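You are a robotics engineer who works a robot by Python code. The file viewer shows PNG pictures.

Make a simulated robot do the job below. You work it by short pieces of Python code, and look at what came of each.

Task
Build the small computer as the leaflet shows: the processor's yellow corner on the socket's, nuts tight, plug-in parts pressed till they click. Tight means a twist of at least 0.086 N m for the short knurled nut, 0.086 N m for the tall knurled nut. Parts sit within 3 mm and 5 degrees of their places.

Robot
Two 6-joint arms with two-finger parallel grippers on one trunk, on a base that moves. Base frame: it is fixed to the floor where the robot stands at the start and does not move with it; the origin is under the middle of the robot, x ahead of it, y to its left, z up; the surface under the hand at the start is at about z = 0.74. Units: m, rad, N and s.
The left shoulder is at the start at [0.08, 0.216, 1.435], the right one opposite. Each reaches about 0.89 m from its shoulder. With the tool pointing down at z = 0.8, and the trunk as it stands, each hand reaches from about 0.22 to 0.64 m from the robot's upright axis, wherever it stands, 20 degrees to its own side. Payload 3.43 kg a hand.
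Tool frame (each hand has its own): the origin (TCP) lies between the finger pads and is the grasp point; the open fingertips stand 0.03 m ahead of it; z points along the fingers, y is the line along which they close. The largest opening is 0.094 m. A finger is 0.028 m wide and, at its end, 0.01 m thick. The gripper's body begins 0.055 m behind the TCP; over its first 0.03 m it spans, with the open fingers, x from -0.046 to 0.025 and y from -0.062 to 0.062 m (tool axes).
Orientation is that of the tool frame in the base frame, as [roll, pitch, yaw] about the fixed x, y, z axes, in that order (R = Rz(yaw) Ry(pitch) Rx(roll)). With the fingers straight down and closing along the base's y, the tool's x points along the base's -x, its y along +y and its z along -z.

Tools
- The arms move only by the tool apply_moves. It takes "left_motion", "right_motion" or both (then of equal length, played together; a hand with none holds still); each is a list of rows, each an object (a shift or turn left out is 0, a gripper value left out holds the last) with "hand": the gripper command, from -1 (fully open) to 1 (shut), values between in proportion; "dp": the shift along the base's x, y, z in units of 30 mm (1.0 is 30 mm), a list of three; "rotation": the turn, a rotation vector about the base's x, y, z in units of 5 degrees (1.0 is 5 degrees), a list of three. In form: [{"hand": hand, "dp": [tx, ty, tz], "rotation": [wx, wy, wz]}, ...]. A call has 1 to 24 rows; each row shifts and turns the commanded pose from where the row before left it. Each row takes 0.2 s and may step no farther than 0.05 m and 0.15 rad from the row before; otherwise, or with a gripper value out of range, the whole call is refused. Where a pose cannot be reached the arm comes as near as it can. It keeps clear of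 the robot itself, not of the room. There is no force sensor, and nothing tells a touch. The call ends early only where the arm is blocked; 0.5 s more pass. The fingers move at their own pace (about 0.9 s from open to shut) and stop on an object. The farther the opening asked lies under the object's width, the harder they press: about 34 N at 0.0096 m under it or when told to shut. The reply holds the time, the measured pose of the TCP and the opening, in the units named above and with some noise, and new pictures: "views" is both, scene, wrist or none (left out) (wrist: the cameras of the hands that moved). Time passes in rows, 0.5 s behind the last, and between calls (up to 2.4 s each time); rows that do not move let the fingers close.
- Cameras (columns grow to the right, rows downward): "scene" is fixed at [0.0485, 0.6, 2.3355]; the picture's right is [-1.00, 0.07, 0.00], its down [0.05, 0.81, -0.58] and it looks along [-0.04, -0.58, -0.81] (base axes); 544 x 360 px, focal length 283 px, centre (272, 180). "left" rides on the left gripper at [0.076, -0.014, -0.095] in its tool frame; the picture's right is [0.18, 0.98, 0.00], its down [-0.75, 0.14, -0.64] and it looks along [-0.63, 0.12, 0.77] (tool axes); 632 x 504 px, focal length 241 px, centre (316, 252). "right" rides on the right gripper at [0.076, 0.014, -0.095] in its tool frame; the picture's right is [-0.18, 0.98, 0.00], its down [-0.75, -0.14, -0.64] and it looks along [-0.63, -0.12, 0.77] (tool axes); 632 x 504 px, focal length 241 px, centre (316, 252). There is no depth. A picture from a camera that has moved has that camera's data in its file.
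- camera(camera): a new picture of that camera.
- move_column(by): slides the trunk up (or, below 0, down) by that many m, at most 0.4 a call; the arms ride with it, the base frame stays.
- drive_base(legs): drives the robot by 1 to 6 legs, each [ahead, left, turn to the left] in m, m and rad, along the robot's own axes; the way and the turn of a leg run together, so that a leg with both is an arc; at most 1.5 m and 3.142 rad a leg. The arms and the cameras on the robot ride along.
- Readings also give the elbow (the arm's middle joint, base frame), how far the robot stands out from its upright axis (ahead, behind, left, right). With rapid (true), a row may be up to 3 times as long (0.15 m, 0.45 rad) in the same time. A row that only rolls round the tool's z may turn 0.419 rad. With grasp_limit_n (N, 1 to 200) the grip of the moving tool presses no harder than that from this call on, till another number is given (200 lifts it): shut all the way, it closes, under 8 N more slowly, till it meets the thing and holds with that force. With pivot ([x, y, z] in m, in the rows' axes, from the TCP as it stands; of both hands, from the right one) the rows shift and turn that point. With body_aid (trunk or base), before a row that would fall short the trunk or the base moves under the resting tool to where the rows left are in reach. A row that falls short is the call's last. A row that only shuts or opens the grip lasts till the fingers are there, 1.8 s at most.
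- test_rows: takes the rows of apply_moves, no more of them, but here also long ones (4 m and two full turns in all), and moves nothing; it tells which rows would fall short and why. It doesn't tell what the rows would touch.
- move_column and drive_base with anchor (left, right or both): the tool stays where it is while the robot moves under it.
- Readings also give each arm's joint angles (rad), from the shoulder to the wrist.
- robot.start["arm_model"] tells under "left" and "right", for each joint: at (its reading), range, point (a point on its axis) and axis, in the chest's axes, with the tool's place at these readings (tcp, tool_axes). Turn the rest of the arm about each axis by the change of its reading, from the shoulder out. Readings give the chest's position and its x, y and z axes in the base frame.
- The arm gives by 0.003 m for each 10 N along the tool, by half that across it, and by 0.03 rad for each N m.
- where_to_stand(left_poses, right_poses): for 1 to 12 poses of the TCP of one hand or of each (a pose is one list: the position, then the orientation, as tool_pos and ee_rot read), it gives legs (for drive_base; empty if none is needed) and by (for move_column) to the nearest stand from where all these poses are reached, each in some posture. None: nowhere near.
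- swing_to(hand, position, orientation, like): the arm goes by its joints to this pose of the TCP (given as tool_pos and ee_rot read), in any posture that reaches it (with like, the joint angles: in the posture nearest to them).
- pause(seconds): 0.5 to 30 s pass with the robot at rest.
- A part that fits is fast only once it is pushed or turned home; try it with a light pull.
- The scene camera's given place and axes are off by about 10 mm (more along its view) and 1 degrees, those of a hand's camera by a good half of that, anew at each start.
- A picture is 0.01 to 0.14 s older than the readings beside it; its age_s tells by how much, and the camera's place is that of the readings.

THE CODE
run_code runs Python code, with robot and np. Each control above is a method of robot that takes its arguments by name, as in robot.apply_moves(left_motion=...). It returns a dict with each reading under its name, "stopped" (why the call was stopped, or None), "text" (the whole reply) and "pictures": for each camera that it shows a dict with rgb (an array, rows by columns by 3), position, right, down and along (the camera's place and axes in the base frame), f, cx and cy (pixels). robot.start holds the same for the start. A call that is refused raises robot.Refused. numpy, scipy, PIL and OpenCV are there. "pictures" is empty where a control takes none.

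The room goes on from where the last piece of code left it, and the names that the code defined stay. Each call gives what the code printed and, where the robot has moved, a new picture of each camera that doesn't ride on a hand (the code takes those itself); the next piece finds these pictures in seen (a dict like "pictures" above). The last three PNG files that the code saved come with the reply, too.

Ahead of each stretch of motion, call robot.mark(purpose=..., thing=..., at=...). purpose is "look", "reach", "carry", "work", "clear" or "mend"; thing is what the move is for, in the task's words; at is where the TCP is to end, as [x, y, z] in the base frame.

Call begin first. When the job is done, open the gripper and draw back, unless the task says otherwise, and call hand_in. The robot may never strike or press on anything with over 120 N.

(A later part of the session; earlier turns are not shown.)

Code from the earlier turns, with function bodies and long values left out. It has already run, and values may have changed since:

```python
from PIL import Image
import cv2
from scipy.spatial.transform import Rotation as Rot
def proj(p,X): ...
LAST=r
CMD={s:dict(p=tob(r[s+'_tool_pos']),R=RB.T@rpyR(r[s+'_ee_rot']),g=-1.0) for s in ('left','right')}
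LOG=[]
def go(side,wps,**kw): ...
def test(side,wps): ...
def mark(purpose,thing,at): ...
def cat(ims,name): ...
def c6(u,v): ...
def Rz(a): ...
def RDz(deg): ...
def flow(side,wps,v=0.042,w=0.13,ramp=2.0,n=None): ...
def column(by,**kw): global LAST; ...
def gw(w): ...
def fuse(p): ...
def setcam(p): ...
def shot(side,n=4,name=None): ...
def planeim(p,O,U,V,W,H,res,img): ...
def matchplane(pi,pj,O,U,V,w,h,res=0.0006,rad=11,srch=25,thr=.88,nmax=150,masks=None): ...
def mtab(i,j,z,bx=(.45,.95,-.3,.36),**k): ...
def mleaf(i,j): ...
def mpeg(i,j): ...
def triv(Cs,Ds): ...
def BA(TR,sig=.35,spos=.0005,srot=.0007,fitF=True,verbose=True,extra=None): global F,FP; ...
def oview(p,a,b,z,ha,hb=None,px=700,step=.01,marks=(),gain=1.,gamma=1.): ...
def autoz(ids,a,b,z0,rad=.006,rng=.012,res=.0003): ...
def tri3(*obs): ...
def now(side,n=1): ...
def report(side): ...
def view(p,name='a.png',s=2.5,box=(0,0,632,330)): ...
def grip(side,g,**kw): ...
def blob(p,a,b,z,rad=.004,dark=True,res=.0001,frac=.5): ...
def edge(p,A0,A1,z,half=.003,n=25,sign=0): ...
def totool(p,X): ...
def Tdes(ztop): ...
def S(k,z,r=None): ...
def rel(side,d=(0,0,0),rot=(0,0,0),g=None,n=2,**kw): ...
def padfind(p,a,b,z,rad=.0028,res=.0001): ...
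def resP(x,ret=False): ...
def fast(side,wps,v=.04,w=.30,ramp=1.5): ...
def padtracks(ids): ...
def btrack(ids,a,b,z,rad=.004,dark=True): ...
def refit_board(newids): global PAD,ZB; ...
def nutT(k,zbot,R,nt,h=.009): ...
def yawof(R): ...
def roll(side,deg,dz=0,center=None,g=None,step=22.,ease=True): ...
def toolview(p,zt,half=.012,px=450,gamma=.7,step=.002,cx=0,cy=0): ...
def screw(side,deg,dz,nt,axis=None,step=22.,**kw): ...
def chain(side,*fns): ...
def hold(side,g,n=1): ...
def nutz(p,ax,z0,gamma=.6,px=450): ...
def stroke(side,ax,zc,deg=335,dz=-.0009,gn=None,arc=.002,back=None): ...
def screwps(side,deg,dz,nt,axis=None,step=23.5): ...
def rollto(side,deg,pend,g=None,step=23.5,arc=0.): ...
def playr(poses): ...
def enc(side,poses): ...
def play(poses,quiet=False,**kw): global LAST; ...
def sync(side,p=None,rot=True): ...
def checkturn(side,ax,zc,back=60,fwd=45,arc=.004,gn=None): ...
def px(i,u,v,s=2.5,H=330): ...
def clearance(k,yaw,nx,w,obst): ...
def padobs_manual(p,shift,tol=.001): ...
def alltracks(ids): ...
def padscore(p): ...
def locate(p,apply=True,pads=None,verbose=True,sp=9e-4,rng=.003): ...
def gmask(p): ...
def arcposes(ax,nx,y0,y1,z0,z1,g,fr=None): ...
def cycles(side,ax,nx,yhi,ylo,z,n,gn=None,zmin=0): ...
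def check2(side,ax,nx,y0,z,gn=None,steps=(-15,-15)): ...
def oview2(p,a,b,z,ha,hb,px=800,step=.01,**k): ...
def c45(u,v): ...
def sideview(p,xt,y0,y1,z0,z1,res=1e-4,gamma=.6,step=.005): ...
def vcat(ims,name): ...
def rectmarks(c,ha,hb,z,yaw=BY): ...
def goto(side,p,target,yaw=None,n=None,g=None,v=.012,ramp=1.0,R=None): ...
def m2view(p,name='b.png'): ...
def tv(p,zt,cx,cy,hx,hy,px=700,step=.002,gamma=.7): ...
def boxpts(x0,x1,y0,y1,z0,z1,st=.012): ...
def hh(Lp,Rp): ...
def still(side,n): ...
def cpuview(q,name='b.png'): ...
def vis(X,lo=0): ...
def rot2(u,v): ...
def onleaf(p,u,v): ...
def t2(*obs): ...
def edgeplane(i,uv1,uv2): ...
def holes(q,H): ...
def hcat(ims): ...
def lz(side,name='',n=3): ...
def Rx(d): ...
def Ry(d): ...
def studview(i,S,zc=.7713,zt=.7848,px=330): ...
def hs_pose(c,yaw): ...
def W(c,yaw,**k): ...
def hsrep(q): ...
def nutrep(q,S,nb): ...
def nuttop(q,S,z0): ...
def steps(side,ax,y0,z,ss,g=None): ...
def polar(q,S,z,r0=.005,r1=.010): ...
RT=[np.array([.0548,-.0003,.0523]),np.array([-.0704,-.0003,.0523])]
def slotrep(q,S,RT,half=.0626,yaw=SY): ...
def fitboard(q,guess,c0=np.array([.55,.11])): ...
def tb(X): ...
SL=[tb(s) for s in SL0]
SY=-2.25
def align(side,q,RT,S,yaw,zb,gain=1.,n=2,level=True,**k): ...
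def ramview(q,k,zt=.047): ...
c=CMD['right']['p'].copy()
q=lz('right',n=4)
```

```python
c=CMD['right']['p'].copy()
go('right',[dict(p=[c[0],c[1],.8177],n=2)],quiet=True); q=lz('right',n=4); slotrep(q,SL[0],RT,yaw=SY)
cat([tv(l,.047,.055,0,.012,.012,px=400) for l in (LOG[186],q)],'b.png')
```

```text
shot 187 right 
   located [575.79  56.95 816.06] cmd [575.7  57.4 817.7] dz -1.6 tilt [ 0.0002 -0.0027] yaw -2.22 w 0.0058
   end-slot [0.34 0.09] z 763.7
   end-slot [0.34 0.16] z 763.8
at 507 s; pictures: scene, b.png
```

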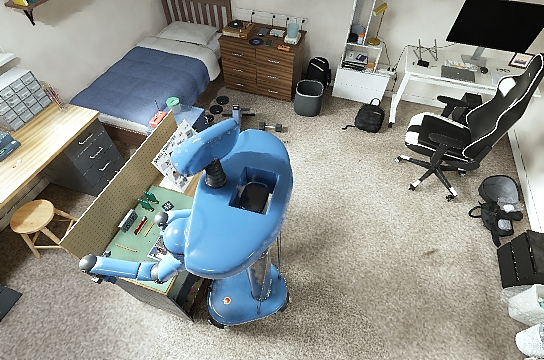

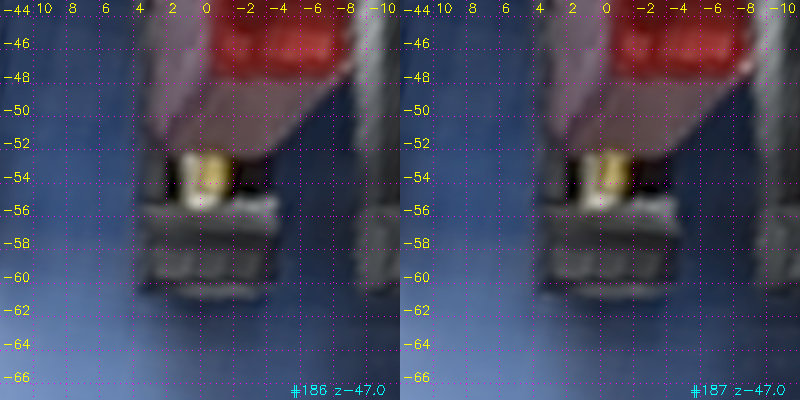

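```python
def B(a,b,ha,hb,top,yaw=0,bot=.7477): return dict(c=np.array([a,b,(top+bot)/2]),h=np.array([ha,hb,(top-bot)/2]),R=Rz(np.radians(yaw)))
def BB(a,b,ha,hb,top,bot=.7477): p=tb([a,b]); return B(p[0],p[1],ha,hb,top,-2.2,bot)
WORLD={'nutB':BB(.6076,.0752,.0078,.0078,.822),'nutA':BB(.6093,.1535,.0078,.0078,.822),'sink':BB(.6084,.1143,.0285,.0285,.812),'port':BB(.577,.181,.033,.012,.7885),
 'apin1':BB(.556,.183,.003,.003,.798),'apin2':BB(.599,.182,.003,.003,.798),'board':BB(.58,.107,.088,.088,.776),'ram1':BB(.5793,.0576,.0605,.0035,.7998),
 'dh':BB(.589,-.013,.039,.026,.773),'frame':BB(.575,-.0845,.081,.023,.765),
 'ant1':B(.718,.002,.005,.005,.821),'ant2':B(.718,-.05,.005,.005,.821),'ram2':B(.821,.0363,.0035,.063,.783,-.9),'gpu':B(.893,.046,.011,.064,.8315,-.9),
 'drive1':B(.854,-.0895,.0355,.005,.8455),'drive2':B(.854,-.1495,.0355,.005,.8455),'psu':B(.5915,.2585,.0755,.0195,.8295,9),'fan':B(.745,-.145,.029,.029,.7625,-25),
 'peg':B(.968,0,.02,1,1.3),'leaf':dict(c=np.array([.776,-.49,.876]),h=np.array([.15,.214,.004]),R=Ry(-59.6))}
def sdf(o,P):
    d=np.abs((P-o['c'])@o['R'])-o['h']; return np.linalg.norm(np.maximum(d,0),axis=1)+np.minimum(d.max(1),0)
BODY=np.r_[boxpts(-.046,.025,-.047,.047,-.085,-.055,.008),boxpts(-.048,.048,-.048,.048,-.25,-.085),boxpts(.04,.10,-.037,.037,-.135,-.078)]
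def fingers(w):
    o=[]
    for s in (1,-1):
        f=np.r_[boxpts(-.0145,.0145,w/2,w/2+.0108,.003,.0307,.004),boxpts(-.0145,.0145,w/2-.001,w/2+.018,-.055,.003,.004)]; f[:,1]*=s; o.append(f)
    return np.concatenate(o)
def clr(side,ps,held=None,skip=(),w=None,lim=.012,tau=.13):
    c=CMD[side]; seq=[(c['p'],c['R'],c['g'])]+list(ps)+[ps[-1]]*3; T,R=now(side); off=T-c['p']; off[2]=min(off[2],0)*0
    res={}; p=seq[0][0].copy(); Rc=seq[0][1].copy(); k=1-np.exp(-.05/tau); wc=LAST[side+'_gripper_width']
    for i in range(1,len(seq)):
        rv=Rot.from_matrix(seq[i][1]@seq[i-1][1].T).as_rotvec()
        for t in (.25,.5,.75,1):
            pt=seq[i-1][0]+(seq[i][0]-seq[i-1][0])*t; Rt=Rot.from_rotvec(rv*t).as_matrix()@seq[i-1][1]
            p=p+(pt-p)*k; Rc=Rot.from_rotvec(Rot.from_matrix(Rt@Rc.T).as_rotvec()*k).as_matrix()@Rc
            wt=(1-seq[i][2])*.047; ww=wc if held is not None else wt
            parts={'finger':fingers(ww),'body':BODY}
            if held is not None: parts['held']=held
            for pp,RR in ((p,Rc),(pt,Rt)):
                for pn,P in parts.items():
                    Pw=pp+P@RR.T
                    for n,o in WORLD.items():
                        if n in skip or (n,pn) in skip: continue
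                        if np.linalg.norm(o['c'][:2]-pp[:2])>np.linalg.norm(o['h'])+.16: continue
                        d=sdf(o,Pw).min()
                        if d<lim and d<res.get((n,pn),(9,))[0]: res[(n,pn)]=(d,i)
    print('clearance:',{k:(round(v[0]*1e3,1),v[1]) for k,v in res.items()},'rows',len(ps))
c=CMD['right']['p'].copy()
wps=[dict(p=[c[0],c[1],.842],v=.016),dict(p=[c[0]+.004,.040,.848],R=RDz(-10),v=.016),dict(p=[.68,.038,.858],R=RDz(-45)),dict(p=[.80,.0363,.85],R=RDz(-86),g=gw(.014)),dict(p=[.821,.0363,.828],R=RDz(-90.9),v=.02)]
CMD['right']['g']=gw(.010)
ps=flow('right',wps,v=.04,w=.137,ramp=1.2); clr('right',ps); CMD['right']['g']=1.0
test('right',wps+[dict(p=[.821,.0363,.8095])])
```

```text
clearance: {('sink', 'finger'): (np.float64(5.7), 1), ('board', 'finger'): (np.float64(11.6), 1), ('ram1', 'finger'): (np.float64(0.4), 1), ('nutB', 'finger'): (np.float64(5.3), 6), ('ant1', 'finger'): (np.float64(9.5), 10)} rows 15
every row is in reach
at 507 s; pictures: scene
```

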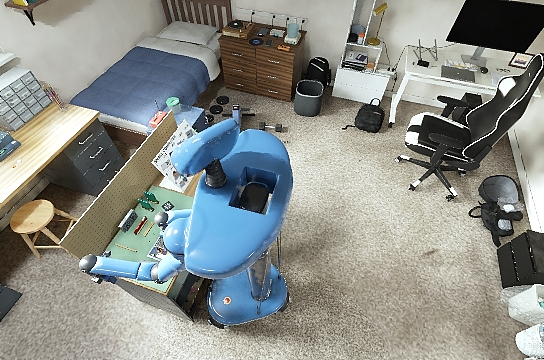

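```python
mark('clear','memory stick',[c[0],c[1],.842])
go('right',[dict(p=[c[0],c[1],.8159],n=1)],quiet=True)
grip('right',gw(.010),quiet=True)
wps=[dict(p=[c[0],c[1],.842],v=.016),dict(p=[c[0]+.004,.035,.849],R=RDz(-4),v=.018),dict(p=[.64,.035,.858],R=RDz(-22)),dict(p=[.71,.042,.862],R=RDz(-55)),dict(p=[.80,.037,.85],R=RDz(-87),g=gw(.014)),dict(p=[.821,.0363,.826],R=RDz(-90.9),v=.02)]
ps=flow('right',wps,v=.04,w=.137,ramp=1.2); clr('right',ps)
mark('reach','second memory stick',[.821,.0363,.8104])
play({'right':ps})
q=lz('right',n=6)
view(q,'a.png',2,(0,0,632,504))
vcat([oview(q,.821,.04,.783,.015,.075,px=1100,step=.005,gamma=.8)],'b.png')
cat([tv(q,q['T'][2]-.783,.058,0,.012,.012,px=500),tv(q,q['T'][2]-.753,.058,0,.012,.012,px=500)],'c.png')
```

```text
clearance: {('sink', 'finger'): (np.float64(4.9), 1), ('board', 'finger'): (np.float64(9.7), 1), ('ram1', 'finger'): (np.float64(0.4), 1), ('nutB', 'finger'): (np.float64(10.0), 4)} rows 17
right t 512.3 cmd [0.821  0.0364 0.8261] is-cmd mm [-0.4 -0.3  1.4] rot err deg [ 0.22  0.11 -0.14] w 0.0142 q [-0.321, 0.841, 0.0, 0.614, 0.005, -1.456, 1.939] chest z 1.3199
shot 188 right 
   located [820.92  36.   827.4 ] cmd [821.   36.4 826.1] dz 1.3 tilt [-0.0017  0.0048] yaw -91.05 w 0.0142
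at 512 s; pictures: scene, a.png, b.png, c.png
```

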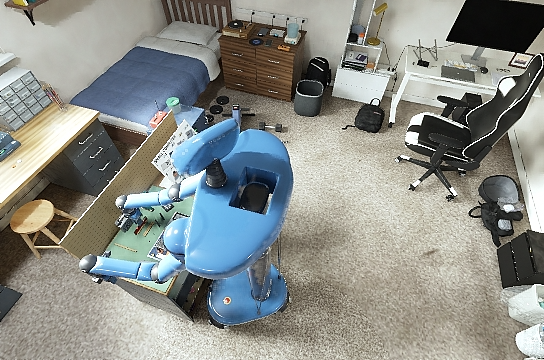

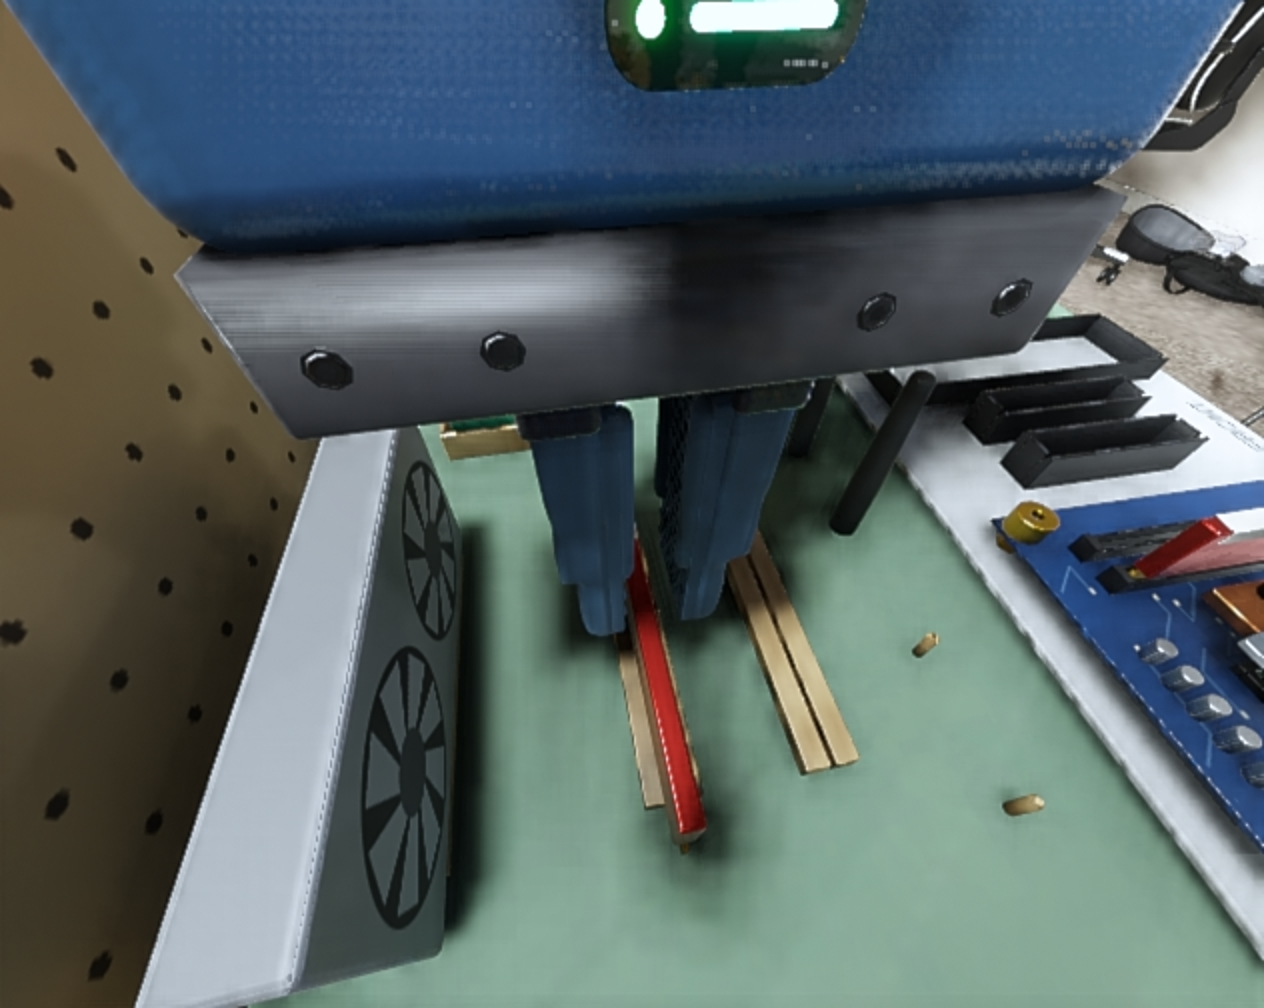

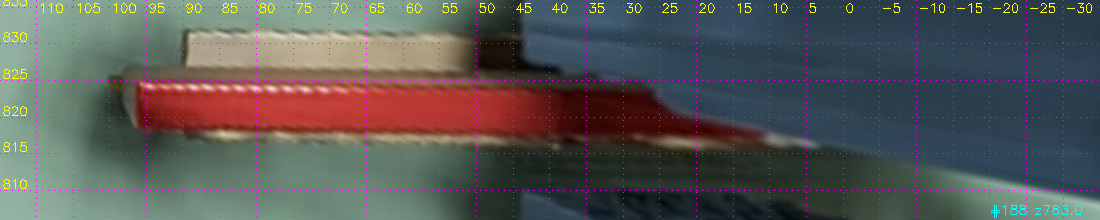

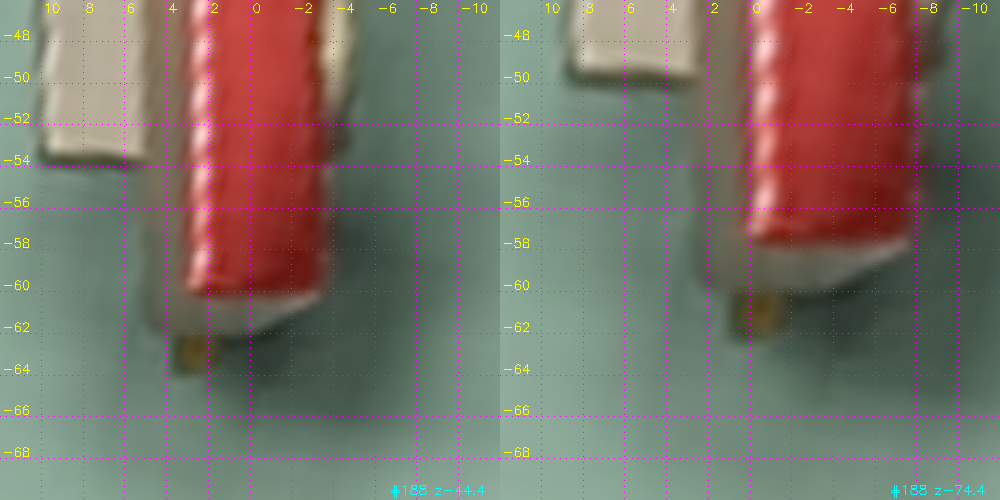

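```python
goto('right',q,[.8208,.036,.8104],-90.9,g=gw(.011),v=.010)
q=lz('right',n=6)
cat([tv(q,q['T'][2]-.783,.058,0,.012,.012,px=500),tv(q,q['T'][2]-.753,.058,0,.012,.012,px=500)],'c.png')
```

```text
right t 513.4 cmd [0.821  0.0364 0.809 ] is-cmd mm [0.7 0.5 1.1] rot err deg [-0.    0.08  0.18] w 0.0114 q [-0.323, 0.901, 0.0, 0.44, -0.003, -1.342, 1.936] chest z 1.3193
shot 189 right 
locate: too few pads in view 3
   located [821.75  36.73 809.7 ] cmd [821.   36.4 809. ] dz 0.7 tilt [ 0.0005 -0.0044] yaw -90.58 w 0.0114
at 513 s; pictures: scene, c.png
```

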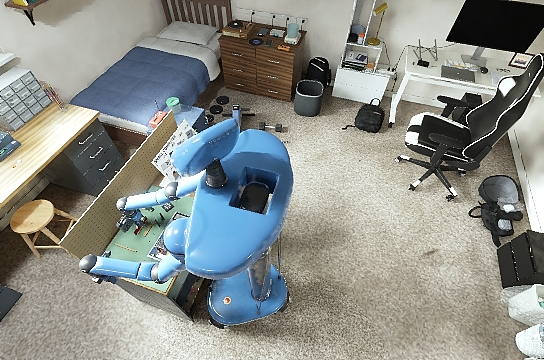

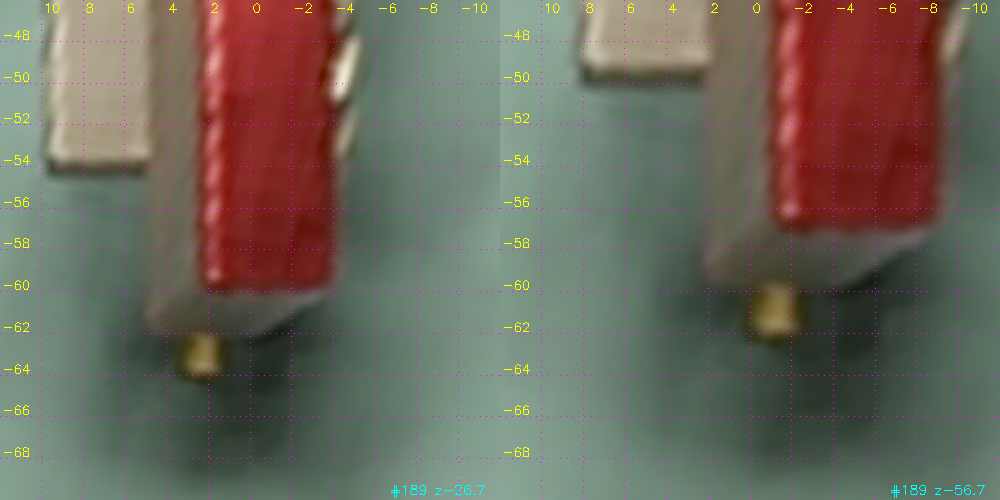

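```python
rel('right',(-0.6,0,0),n=1,quiet=True)
grip('right',1.0,quiet=True)
qR=lz('right',n=8)
zt=qR['T'][2]-.783
sync('right',qR); c=CMD['right']['p'].copy()
heldram=boxpts(-.0626,.0626,-.003,.003,zt,zt+.0353,.003)
wps=[dict(p=[c[0],c[1],.826],v=.012),dict(p=[c[0]-.004,c[1],.852],R=RDz(-86),v=.025),dict(p=[.775,.038,.858],R=RDz(-30)),dict(p=[.70,.039,.856],R=RDz(SY)),dict(p=[.60,.0405,.848]),dict(p=[.5827,.0423,.840],v=.015)]
test('right',wps); ps=flow('right',wps,v=.035,w=.125,ramp=1.5); clr('right',ps,heldram,skip=('ram2',))
cat([tv(qR,zt,.058,0,.012,.012,px=500),tv(qR,zt+.030,.058,0,.012,.012,px=500)],'c.png')
```

```text
shot 190 right 
locate: too few pads in view 3
   located [821.11  36.4  808.3 ] cmd [820.3  36.4 809. ] dz -0.7 tilt [-0.0016 -0.004 ] yaw -90.80 w 0.0054
every row is in reach
clearance: {('ram1', 'held'): (np.float64(2.8), 15), ('nutB', 'finger'): (np.float64(10.9), 20), ('board', 'held'): (np.float64(3.4), 20), ('ram1', 'finger'): (np.float64(9.5), 20)} rows 20
at 515 s; pictures: scene, c.png
```

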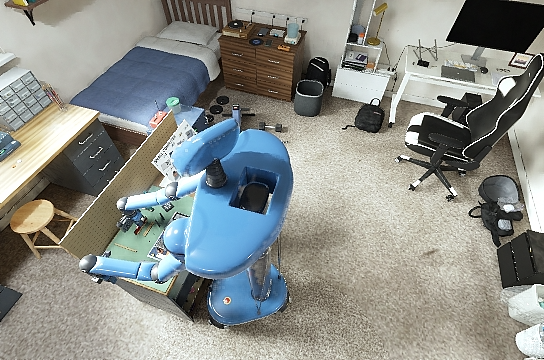

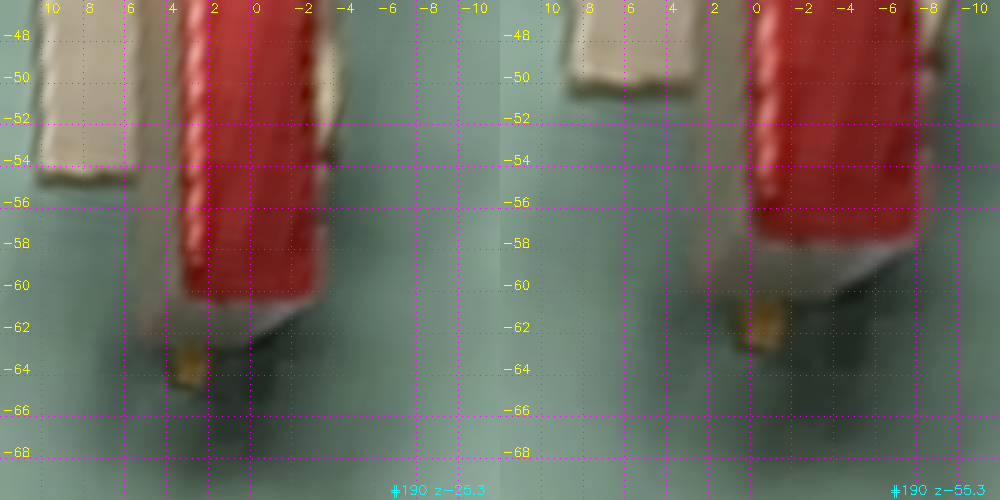

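```python
grip('right',gw(.009),quiet=True)
rel('right',(0,0,2.1),n=1,quiet=True); q=lz('right',n=4)
if .8098<q['T'][2]<.8112:
    grip('right',1.0,quiet=True); qR=lz('right',n=8); zt=qR['T'][2]-.783
    cat([tv(qR,zt,.058,0,.012,.012,px=500),tv(qR,zt+.030,.058,0,.012,.012,px=500)],'c.png')
```

```text
shot 191 right 
locate: too few pads in view 3
   located [820.06  35.53 810.69] cmd [821.1  36.4 810.4] dz 0.3 tilt [-0.0023 -0.0043] yaw -90.83 w 0.0095
shot 192 right 
locate: too few pads in view 3
   located [820.45  35.63 810.74] cmd [821.1  36.4 810.4] dz 0.3 tilt [-0.0022 -0.0043] yaw -90.88 w 0.0058
at 517 s; pictures: scene, c.png
```

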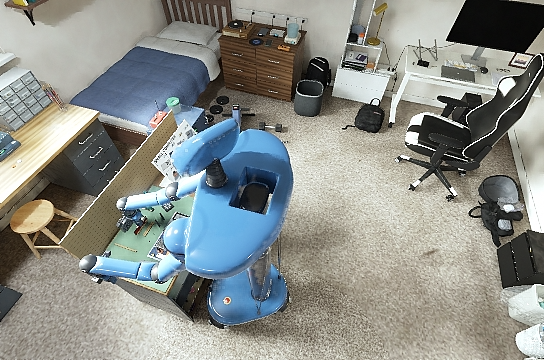

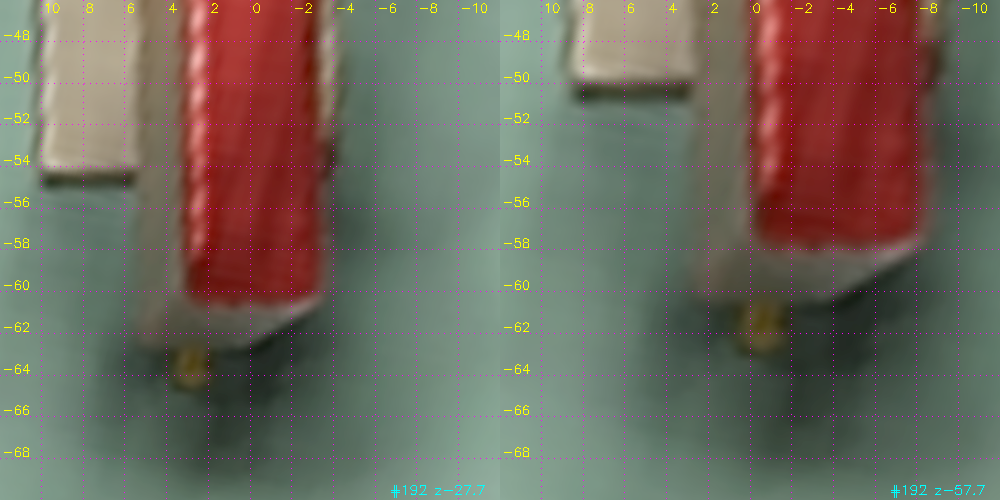

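```python
sync('right',qR); c=CMD['right']['p'].copy()
heldram=boxpts(-.0626,.0626,-.003,.003,zt,zt+.0353,.003)
wps=[dict(p=[c[0],c[1],.826],v=.012),dict(p=[c[0]-.004,c[1],.854],R=RDz(-86),v=.025),dict(p=[.785,.034,.860],R=RDz(-18)),dict(p=[.73,.033,.858],R=RDz(SY)),dict(p=[.60,.039,.849]),dict(p=[.5832,.0425,.842],v=.015)]
test('right',wps); ps=flow('right',wps,v=.035,w=.125,ramp=1.5); clr('right',ps,heldram,skip=('ram2',))
mark('carry','second memory stick',[.5832,.0425,.8268])
play({'right':ps}); del WORLD['ram2']
q=lz('right',n=6)
RT=[np.array([.0628,-.0003,.0627]),np.array([-.0624,-.0003,.0627])]
SL=[s+[.0003,.0001] for s in SL]
slotrep(q,SL[1],RT,yaw=SY)
view(q,'a.png',2,(0,0,632,504))
cat([tv(q,zt,.058,0,.012,.012,px=460),tv(q,zt+.030,.058,0,.012,.012,px=460),oview(q,.520,.045,.7733,.012,.012,px=460,step=.002,gamma=.6,marks=[(*tb([.51145,.0488]),.7733),(*tb([.51145,.0417]),.7733)])],'b.png')
```

```text
every row is in reach
clearance: {('ram1', 'held'): (np.float64(7.0), 21), ('board', 'held'): (np.float64(3.0), 21), ('nutB', 'finger'): (np.float64(10.9), 21), ('ram1', 'finger'): (np.float64(11.5), 21)} rows 21
right t 521.4 cmd [0.5831 0.0424 0.8419] is-cmd mm [-0.2  0.2 -0.2] rot err deg [ 0.18  0.36 -0.08] w 0.0058 q [-0.545, 0.138, 0.0, 1.805, 0.007, -1.948, 0.618] chest z 1.3193
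shot 193 right 
   located [583.29  42.81 842.09] cmd [583.1  42.4 841.9] dz 0.1 tilt [-0.0066  0.0033] yaw -2.33 w 0.0058
   end-slot [-0.37  0.43] z 779.8
   end-slot [-0.38  0.26] z 779.0
at 521 s; pictures: scene, a.png, b.png
```

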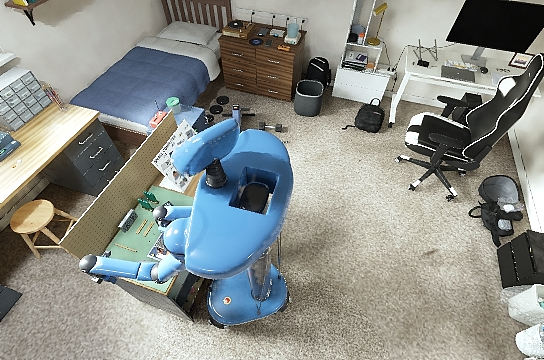

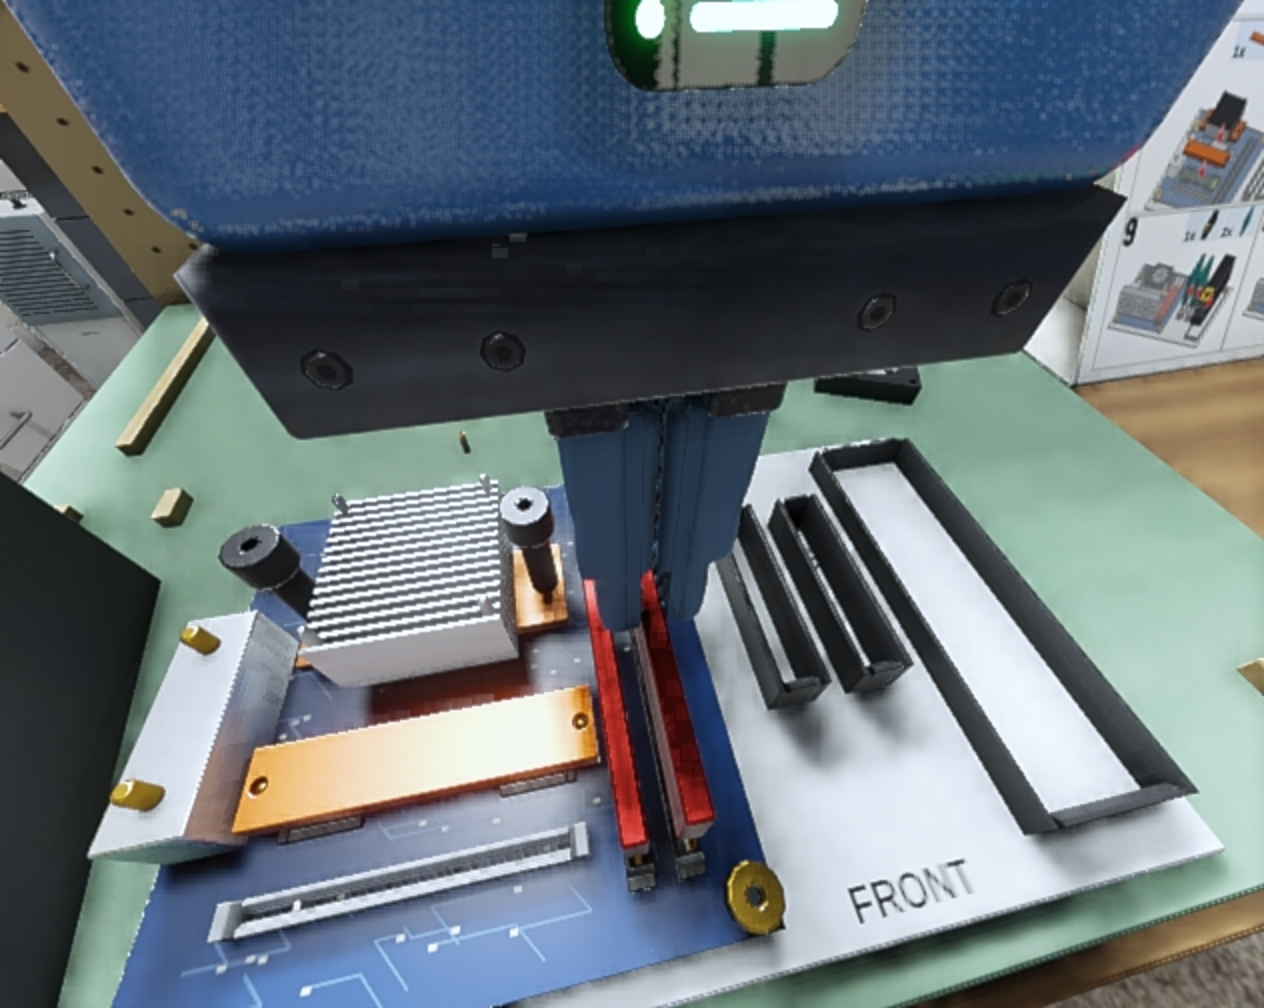

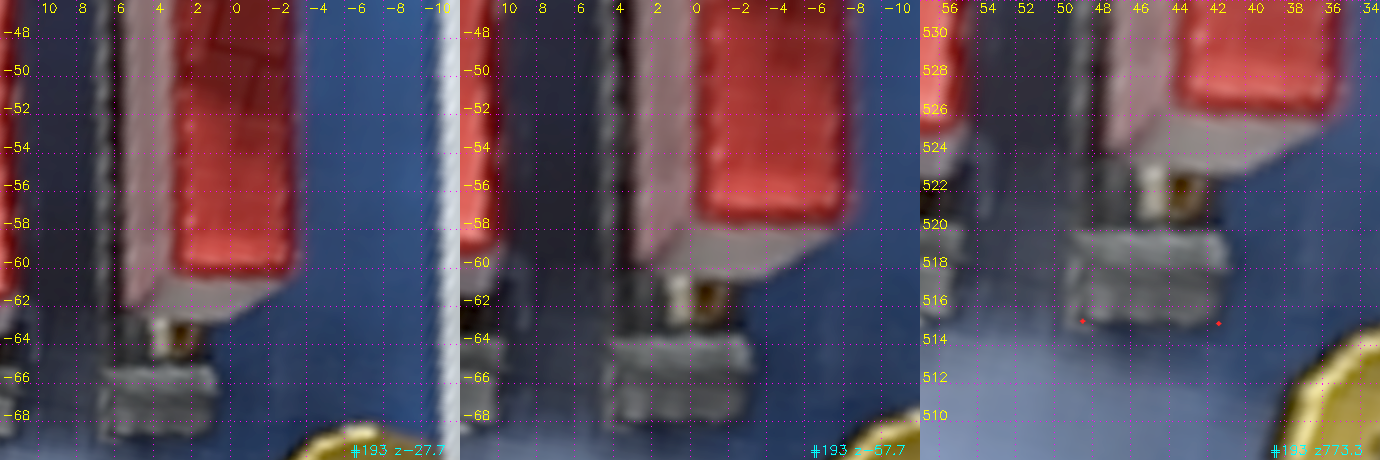

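```python
rel('right',(-.3,0,-4.8),rot=(-.3,-.55,.05),n=2,quiet=True); q=lz('right',n=6); slotrep(q,SL[1],RT,yaw=SY)
```

```text
shot 194 right 
   located [583.65  43.06 837.52] cmd [582.8  42.3 837.1] dz 0.4 tilt [ 0.0019 -0.0027] yaw -2.38 w 0.0058
   end-slot [0.52 0.35] z 774.7
   end-slot [0.51 0.07] z 774.9
at 522 s; pictures: scene
```

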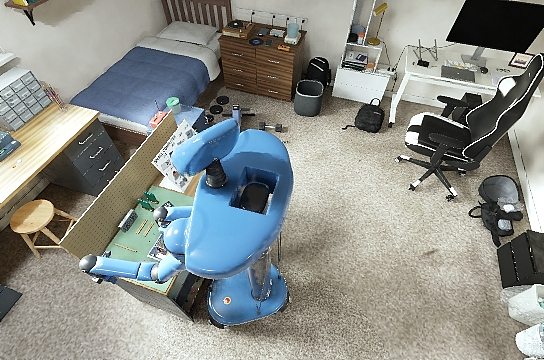

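```python
rel('right',(-.3,0,-7.5),n=3,quiet=True); q=lz('right',n=6); slotrep(q,SL[1],RT,yaw=SY)
cat([tv(l,zt+.030,.058,0,.012,.012,px=460) for l in (LOG[194],q)],'b.png')
```

```text
shot 195 right 
   located [582.96  43.01 832.93] cmd [582.5  42.2 829.6] dz 3.3 tilt [ 0.0034 -0.0035] yaw -2.37 w 0.0058
   end-slot [-0.07  0.25] z 770.0
   end-slot [-0.09 -0.02] z 770.5
at 523 s; pictures: scene, b.png
```

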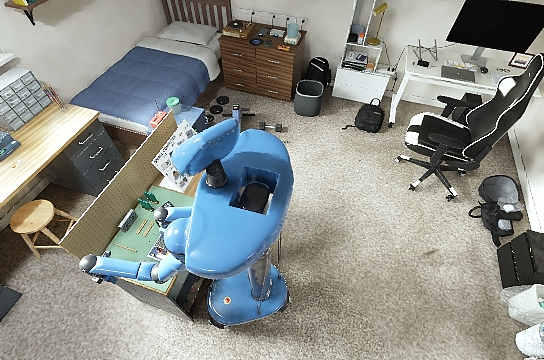

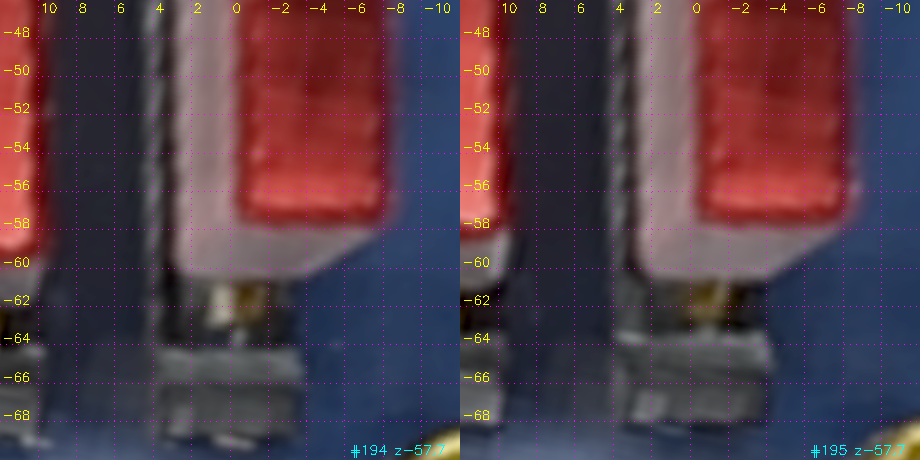

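```python
mark('work','second memory stick: press home',[.583,.043,.830])
rel('right',(0,0,-6.3),n=3,quiet=True); q=lz('right',n=6); slotrep(q,SL[1],RT,yaw=SY)
def ramtops(q,z=.7996):
    return oview(q,.53,.051,z,.014,.016,px=520,step=.002,gamma=.7)
cat([tv(q,zt+.030,.058,0,.012,.012,px=460),ramtops(q)],'b.png')
```

```text
shot 196 right 
   located [582.85  43.06 831.2 ] cmd [582.5  42.2 823.3] dz 7.9 tilt [ 0.0065 -0.0022] yaw -2.15 w 0.0058
   end-slot [0.   0.14] z 768.1
   end-slot [0.01 0.37] z 768.9
at 524 s; pictures: scene, b.png
```

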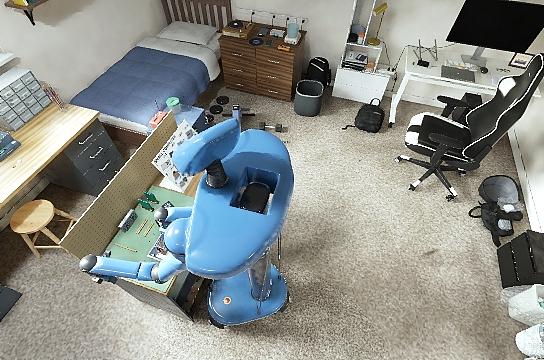

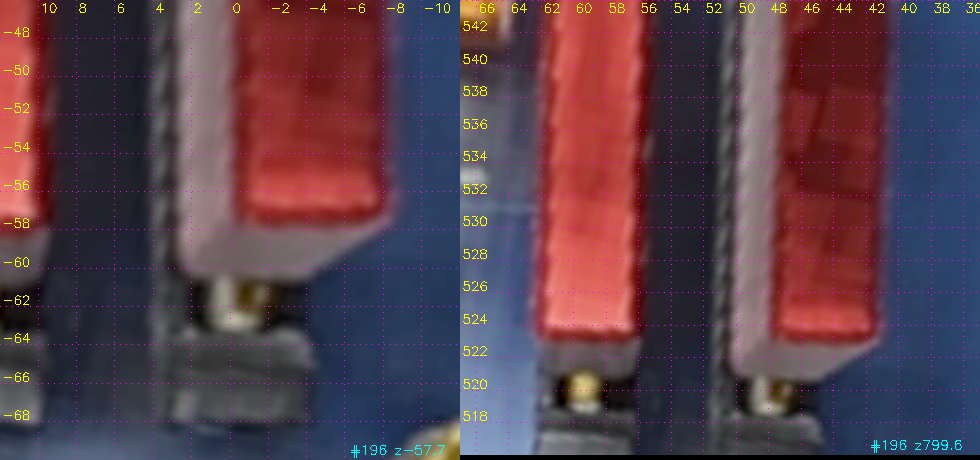

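```python
c=CMD['right']['p'].copy()
go('right',[dict(p=[c[0],c[1]+.0003,.8314],n=2)],quiet=True); q=lz('right',n=3)
grip('right',gw(.009),quiet=True)
q=lz('right',n=4)
cat([tv(q,zt+.030,.058,0,.012,.012,px=460),ramtops(q),ramtops(q,.8038)],'b.png')
```

```text
shot 197 right 
   located [582.87  43.23 831.27] cmd [582.4  42.5 831.4] dz -0.2 tilt [ 0.0047 -0.0055] yaw -2.18 w 0.0058
shot 198 right 
   located [583.13  43.57 832.31] cmd [582.4  42.5 831.4] dz 0.9 tilt [ 0.0045 -0.0061] yaw -2.17 w 0.0092
at 525 s; pictures: scene, b.png
```

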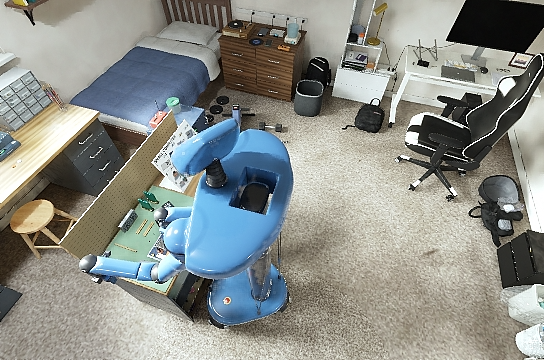

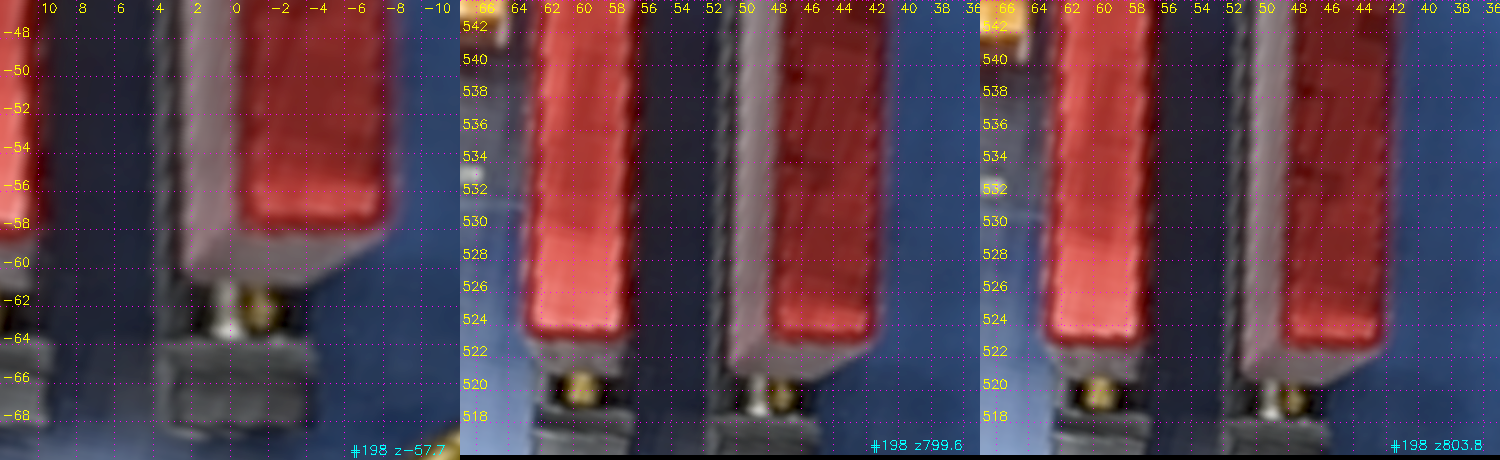

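```python
rel('right',(0,-0.6,6.3),n=2,quiet=True)
grip('right',1.0,quiet=True)
q=lz('right',n=4)
cat([ramtops(LOG[193]),ramtops(q),ramtops(q,.8038)],'b.png')
```

```text
shot 199 right 
   located [582.34  43.77 838.05] cmd [582.4  41.8 837.7] dz 0.3 tilt [ 0.0053 -0.0061] yaw -2.16 w 0.0
at 527 s; pictures: scene, b.png
```

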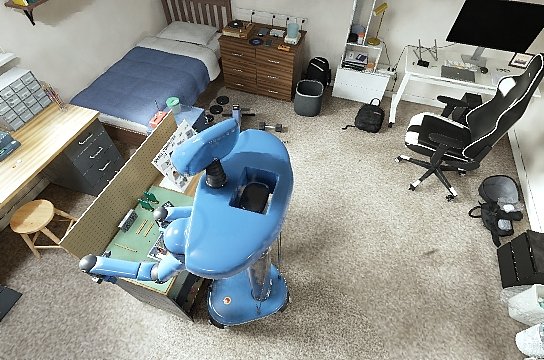

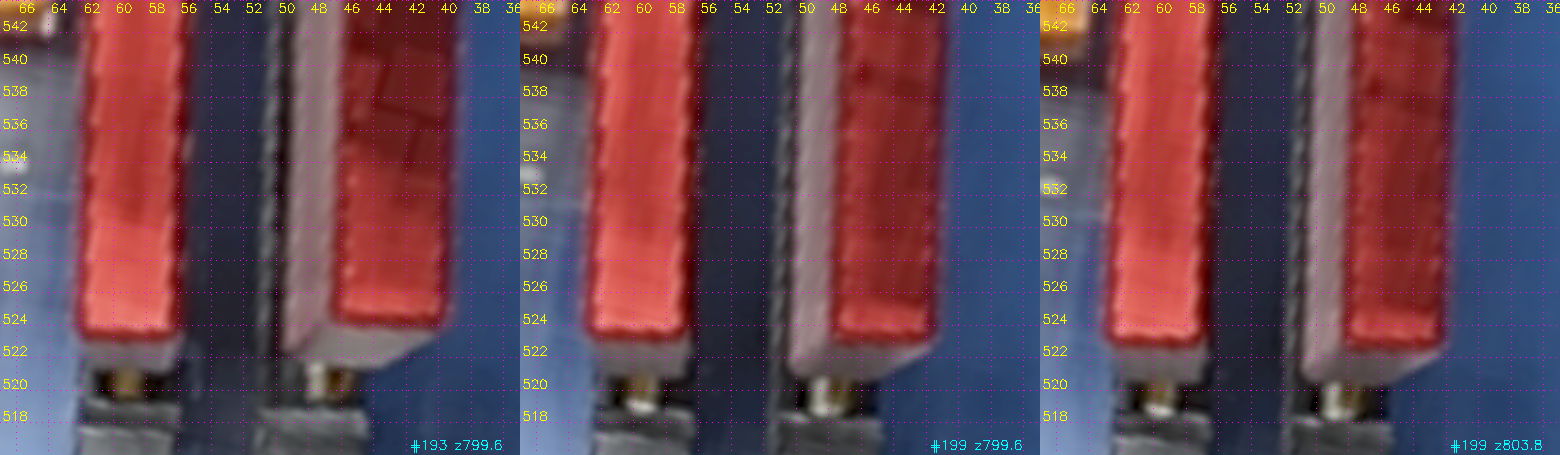

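```python
c=CMD['right']['p'].copy()
go('right',[dict(p=[c[0]+.0006,c[1]-.0012,.8345],n=1),dict(p=[c[0]+.0006,c[1]-.0009,.8235],n=4)],quiet=True); q=lz('right',n=6)
cat([ramtops(LOG[199]),ramtops(q)],'b.png')
```

```text
shot 200 right 
   located [582.89  42.71 831.17] cmd [583.1  40.8 823.6] dz 7.5 tilt [ 0.0052 -0.0056] yaw -2.16 w 0.0
at 528 s; pictures: scene, b.png
```

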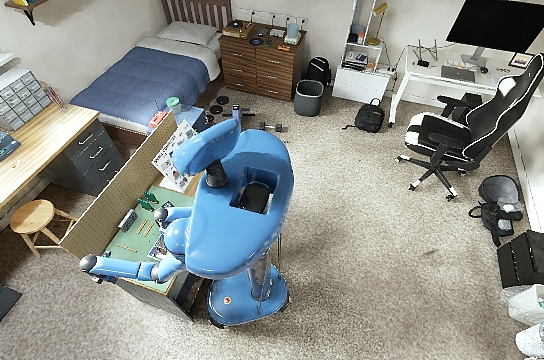

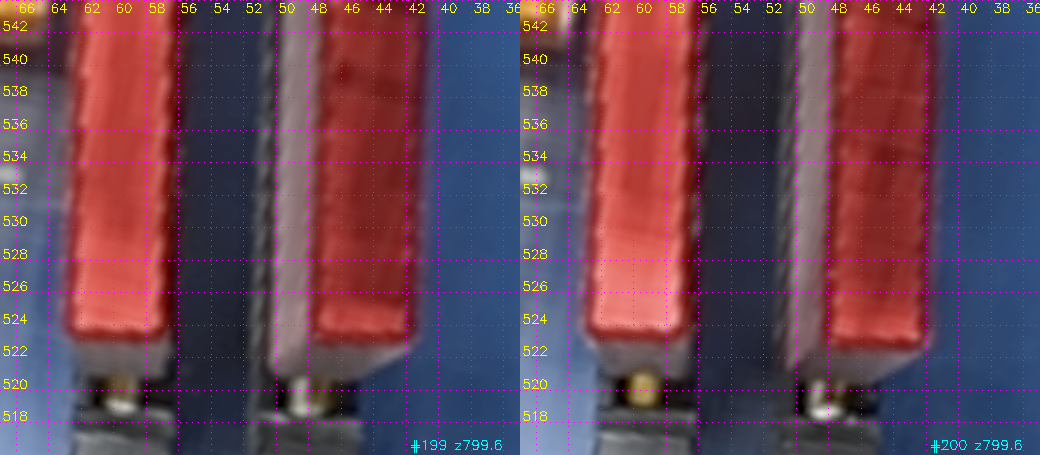

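```python
cat([oview(LOG[i],.745,-.145,.762,.042,.042,px=600,step=.005,gamma=.8) for i in (125,126)],'a.png')
# leaflet's view from above, straightened
nl=np.array([-np.sin(np.radians(59.6)),0,np.cos(np.radians(59.6))]); ol=np.array([.701,-.276,.748])
def leafrect(p,quad,W,H):
    src=np.float32([rot2(*uv) for uv in quad]); dst=np.float32([[0,0],[W,0],[W,H],[0,H]])
    return Image.fromarray(cv2.warpPerspective(np.asarray(p['rgb']).astype(np.uint8),cv2.getPerspectiveTransform(src,dst),(W,H),flags=cv2.INTER_CUBIC))
im=leafrect(LOG[4],[(872,659),(1139,659),(1204,846),(891,845)],1280,760); im.save('b.png')
```

```text
at 528 s; pictures: a.png, b.png
```

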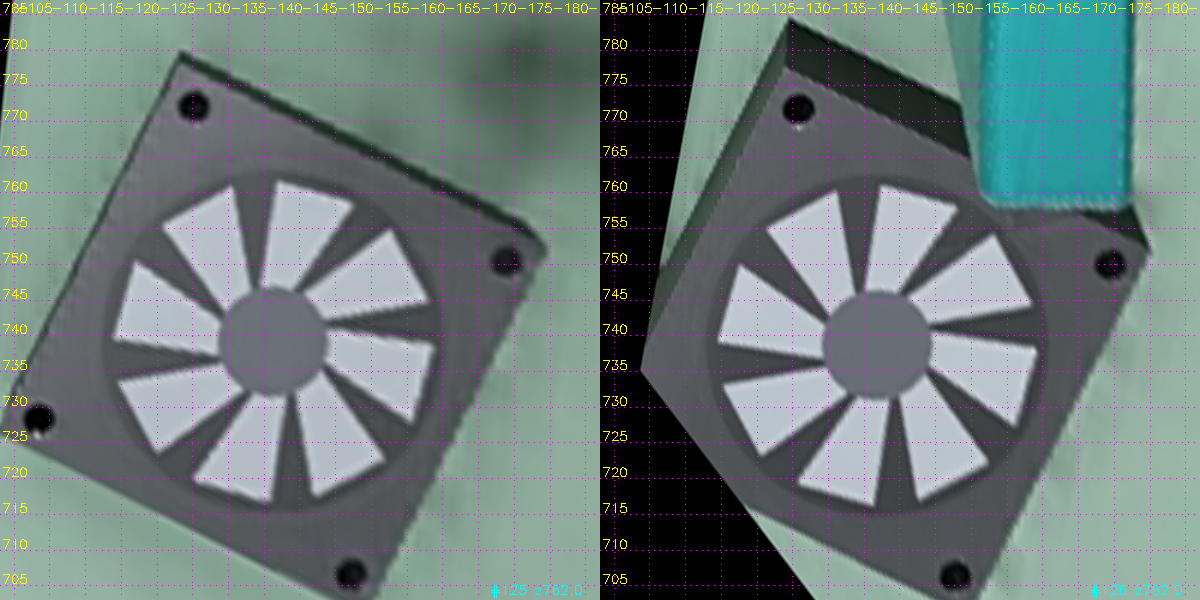

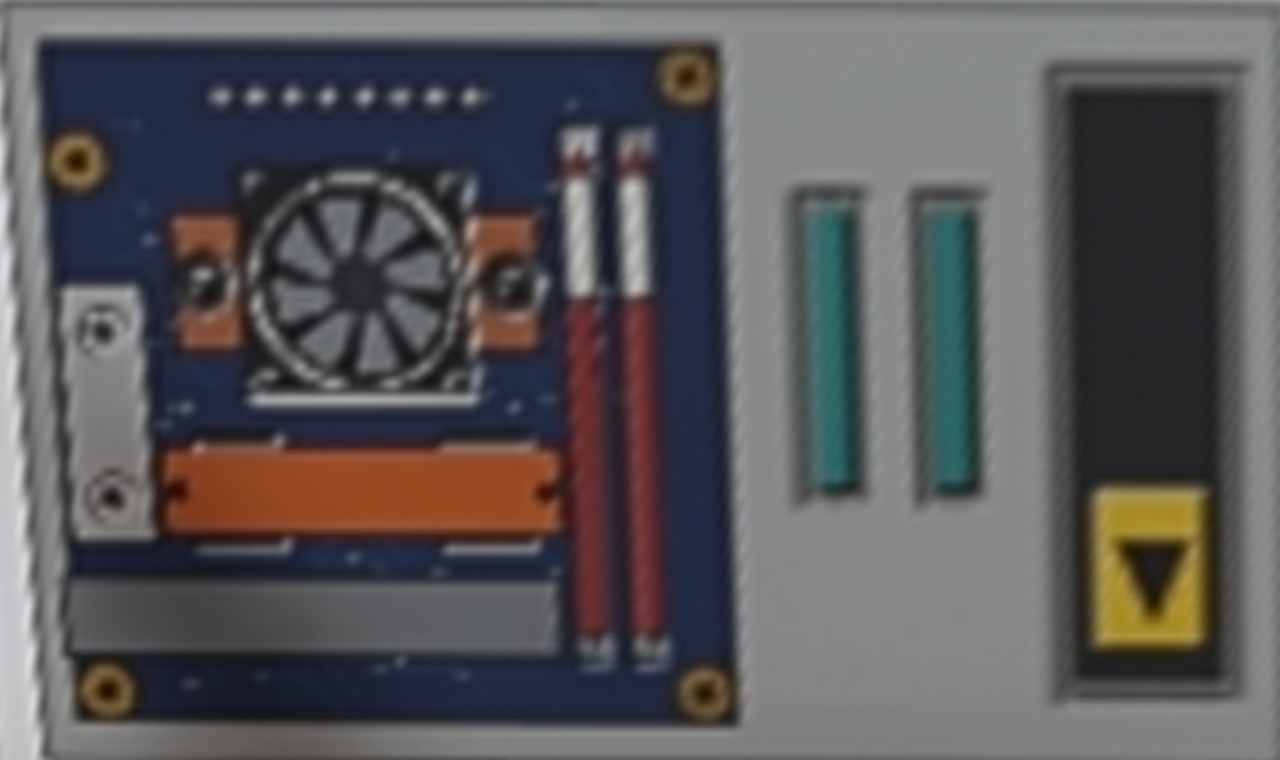

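```python
I=np.asarray(im).astype(np.float32).mean(2)
H=cv2.getPerspectiveTransform(np.float32([[639.8,182.3],[657.8,28.2],[507,184.8],[503.8,30.8]]),np.float32([[77,160],[687,76],[107,690],[704,693]]))
th=np.radians(np.arange(0,360,1.)); rr=np.linspace(12,20,9)
def phase(sample):
    v=sample.mean(0); c=(v*np.exp(-9j*th)).sum(); return (np.degrees(-np.angle(c))/9)%40,abs(c)/len(th)
best=None
for da in np.arange(-2,2.1,.5):
  for db in np.arange(-2,2.1,.5):
    P=np.stack([608.4+da+rr[:,None]*np.cos(th+np.radians(-1.2)),114.3+db+rr[:,None]*np.sin(th+np.radians(-1.2))],-1).astype(np.float32)
    uv=cv2.perspectiveTransform(P.reshape(1,-1,2),H).reshape(9,-1,2); ph,a=phase(cv2.remap(I,uv[...,0],uv[...,1],cv2.INTER_LINEAR))
    if best is None or a>best[1]: best=(ph,a,da,db)
print('leaflet blade phase (board frame)',best)
hs=np.array([[772.1,-130.0],[750.2,-173.8],[706.5,-152.1],[728.2,-108.4]]); FC=hs.mean(0); d=hs-FC; FY=np.degrees(np.angle(((d[:,0]+1j*d[:,1])**4).sum())/4)-45; print(FC,FY,np.linalg.norm(d,axis=1)/2**.5)
FY=(FY+45)%90-45
X=np.stack([FC[0]+rr[:,None]*np.cos(th+np.radians(FY)),FC[1]+rr[:,None]*np.sin(th+np.radians(FY)),np.full((9,360),762.)],-1)/1e3
uv=proj(LOG[125],X).astype(np.float32); ph=phase(cv2.remap(np.asarray(LOG[125]['rgb']).astype(np.float32).mean(2),uv[...,0],uv[...,1],cv2.INTER_LINEAR)); print('fan yaw',FY,'phase in its frame',ph)
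for k in (0,1,2,-1): print('extra turn',90*k,'phase',(ph[0]+90*k)%40)
```

```text
leaflet blade phase (board frame) (np.float64(38.396952228640096), np.float64(9.41151731620368), np.float64(1.5), np.float64(1.5))
[ 739.25  -141.075] -26.39458357887981 [24.513  24.4011 24.4347 24.3901]
fan yaw -26.39458357887981 phase in its frame (np.float64(34.43258886737426), np.float64(2.928313160602881))
extra turn 0 phase 34.43258886737426
extra turn 90 phase 4.43258886737425
extra turn 180 phase 14.43258886737425
extra turn -90 phase 24.432588867374257
at 528 s; pictures: none, as the robot has not moved
```

```python
WORLD['ram2']=BB(.57905,.0438,.0605,.0035,.8008); WORLD['ram1']=BB(.5793,.0583,.0605,.004,.8008); WORLD['fan']=B(.7392,-.1411,.028,.028,.7625,-26.4)
c=CMD['right']['p'].copy()
wps=[dict(p=[c[0],c[1],.846],v=.018),dict(p=[.62,-.08,.848],R=RDz(-12),g=gw(.068)),dict(p=[.72,-.138,.835],R=RDz(-25)),dict(p=[.7392,-.1411,.808],R=RDz(-26.4),v=.025)]
test('right',wps); ps=flow('right',wps,v=.04,ramp=1.2); clr('right',ps)
```

```text
every row is in reach
clearance: {('nutB', 'finger'): (np.float64(-1.5), 3), ('ram1', 'finger'): (np.float64(1.3), 1), ('ram2', 'finger'): (np.float64(-1.9), 1), ('sink', 'finger'): (np.float64(-0.0), 2)} rows 10
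at 528 s; pictures: scene
```

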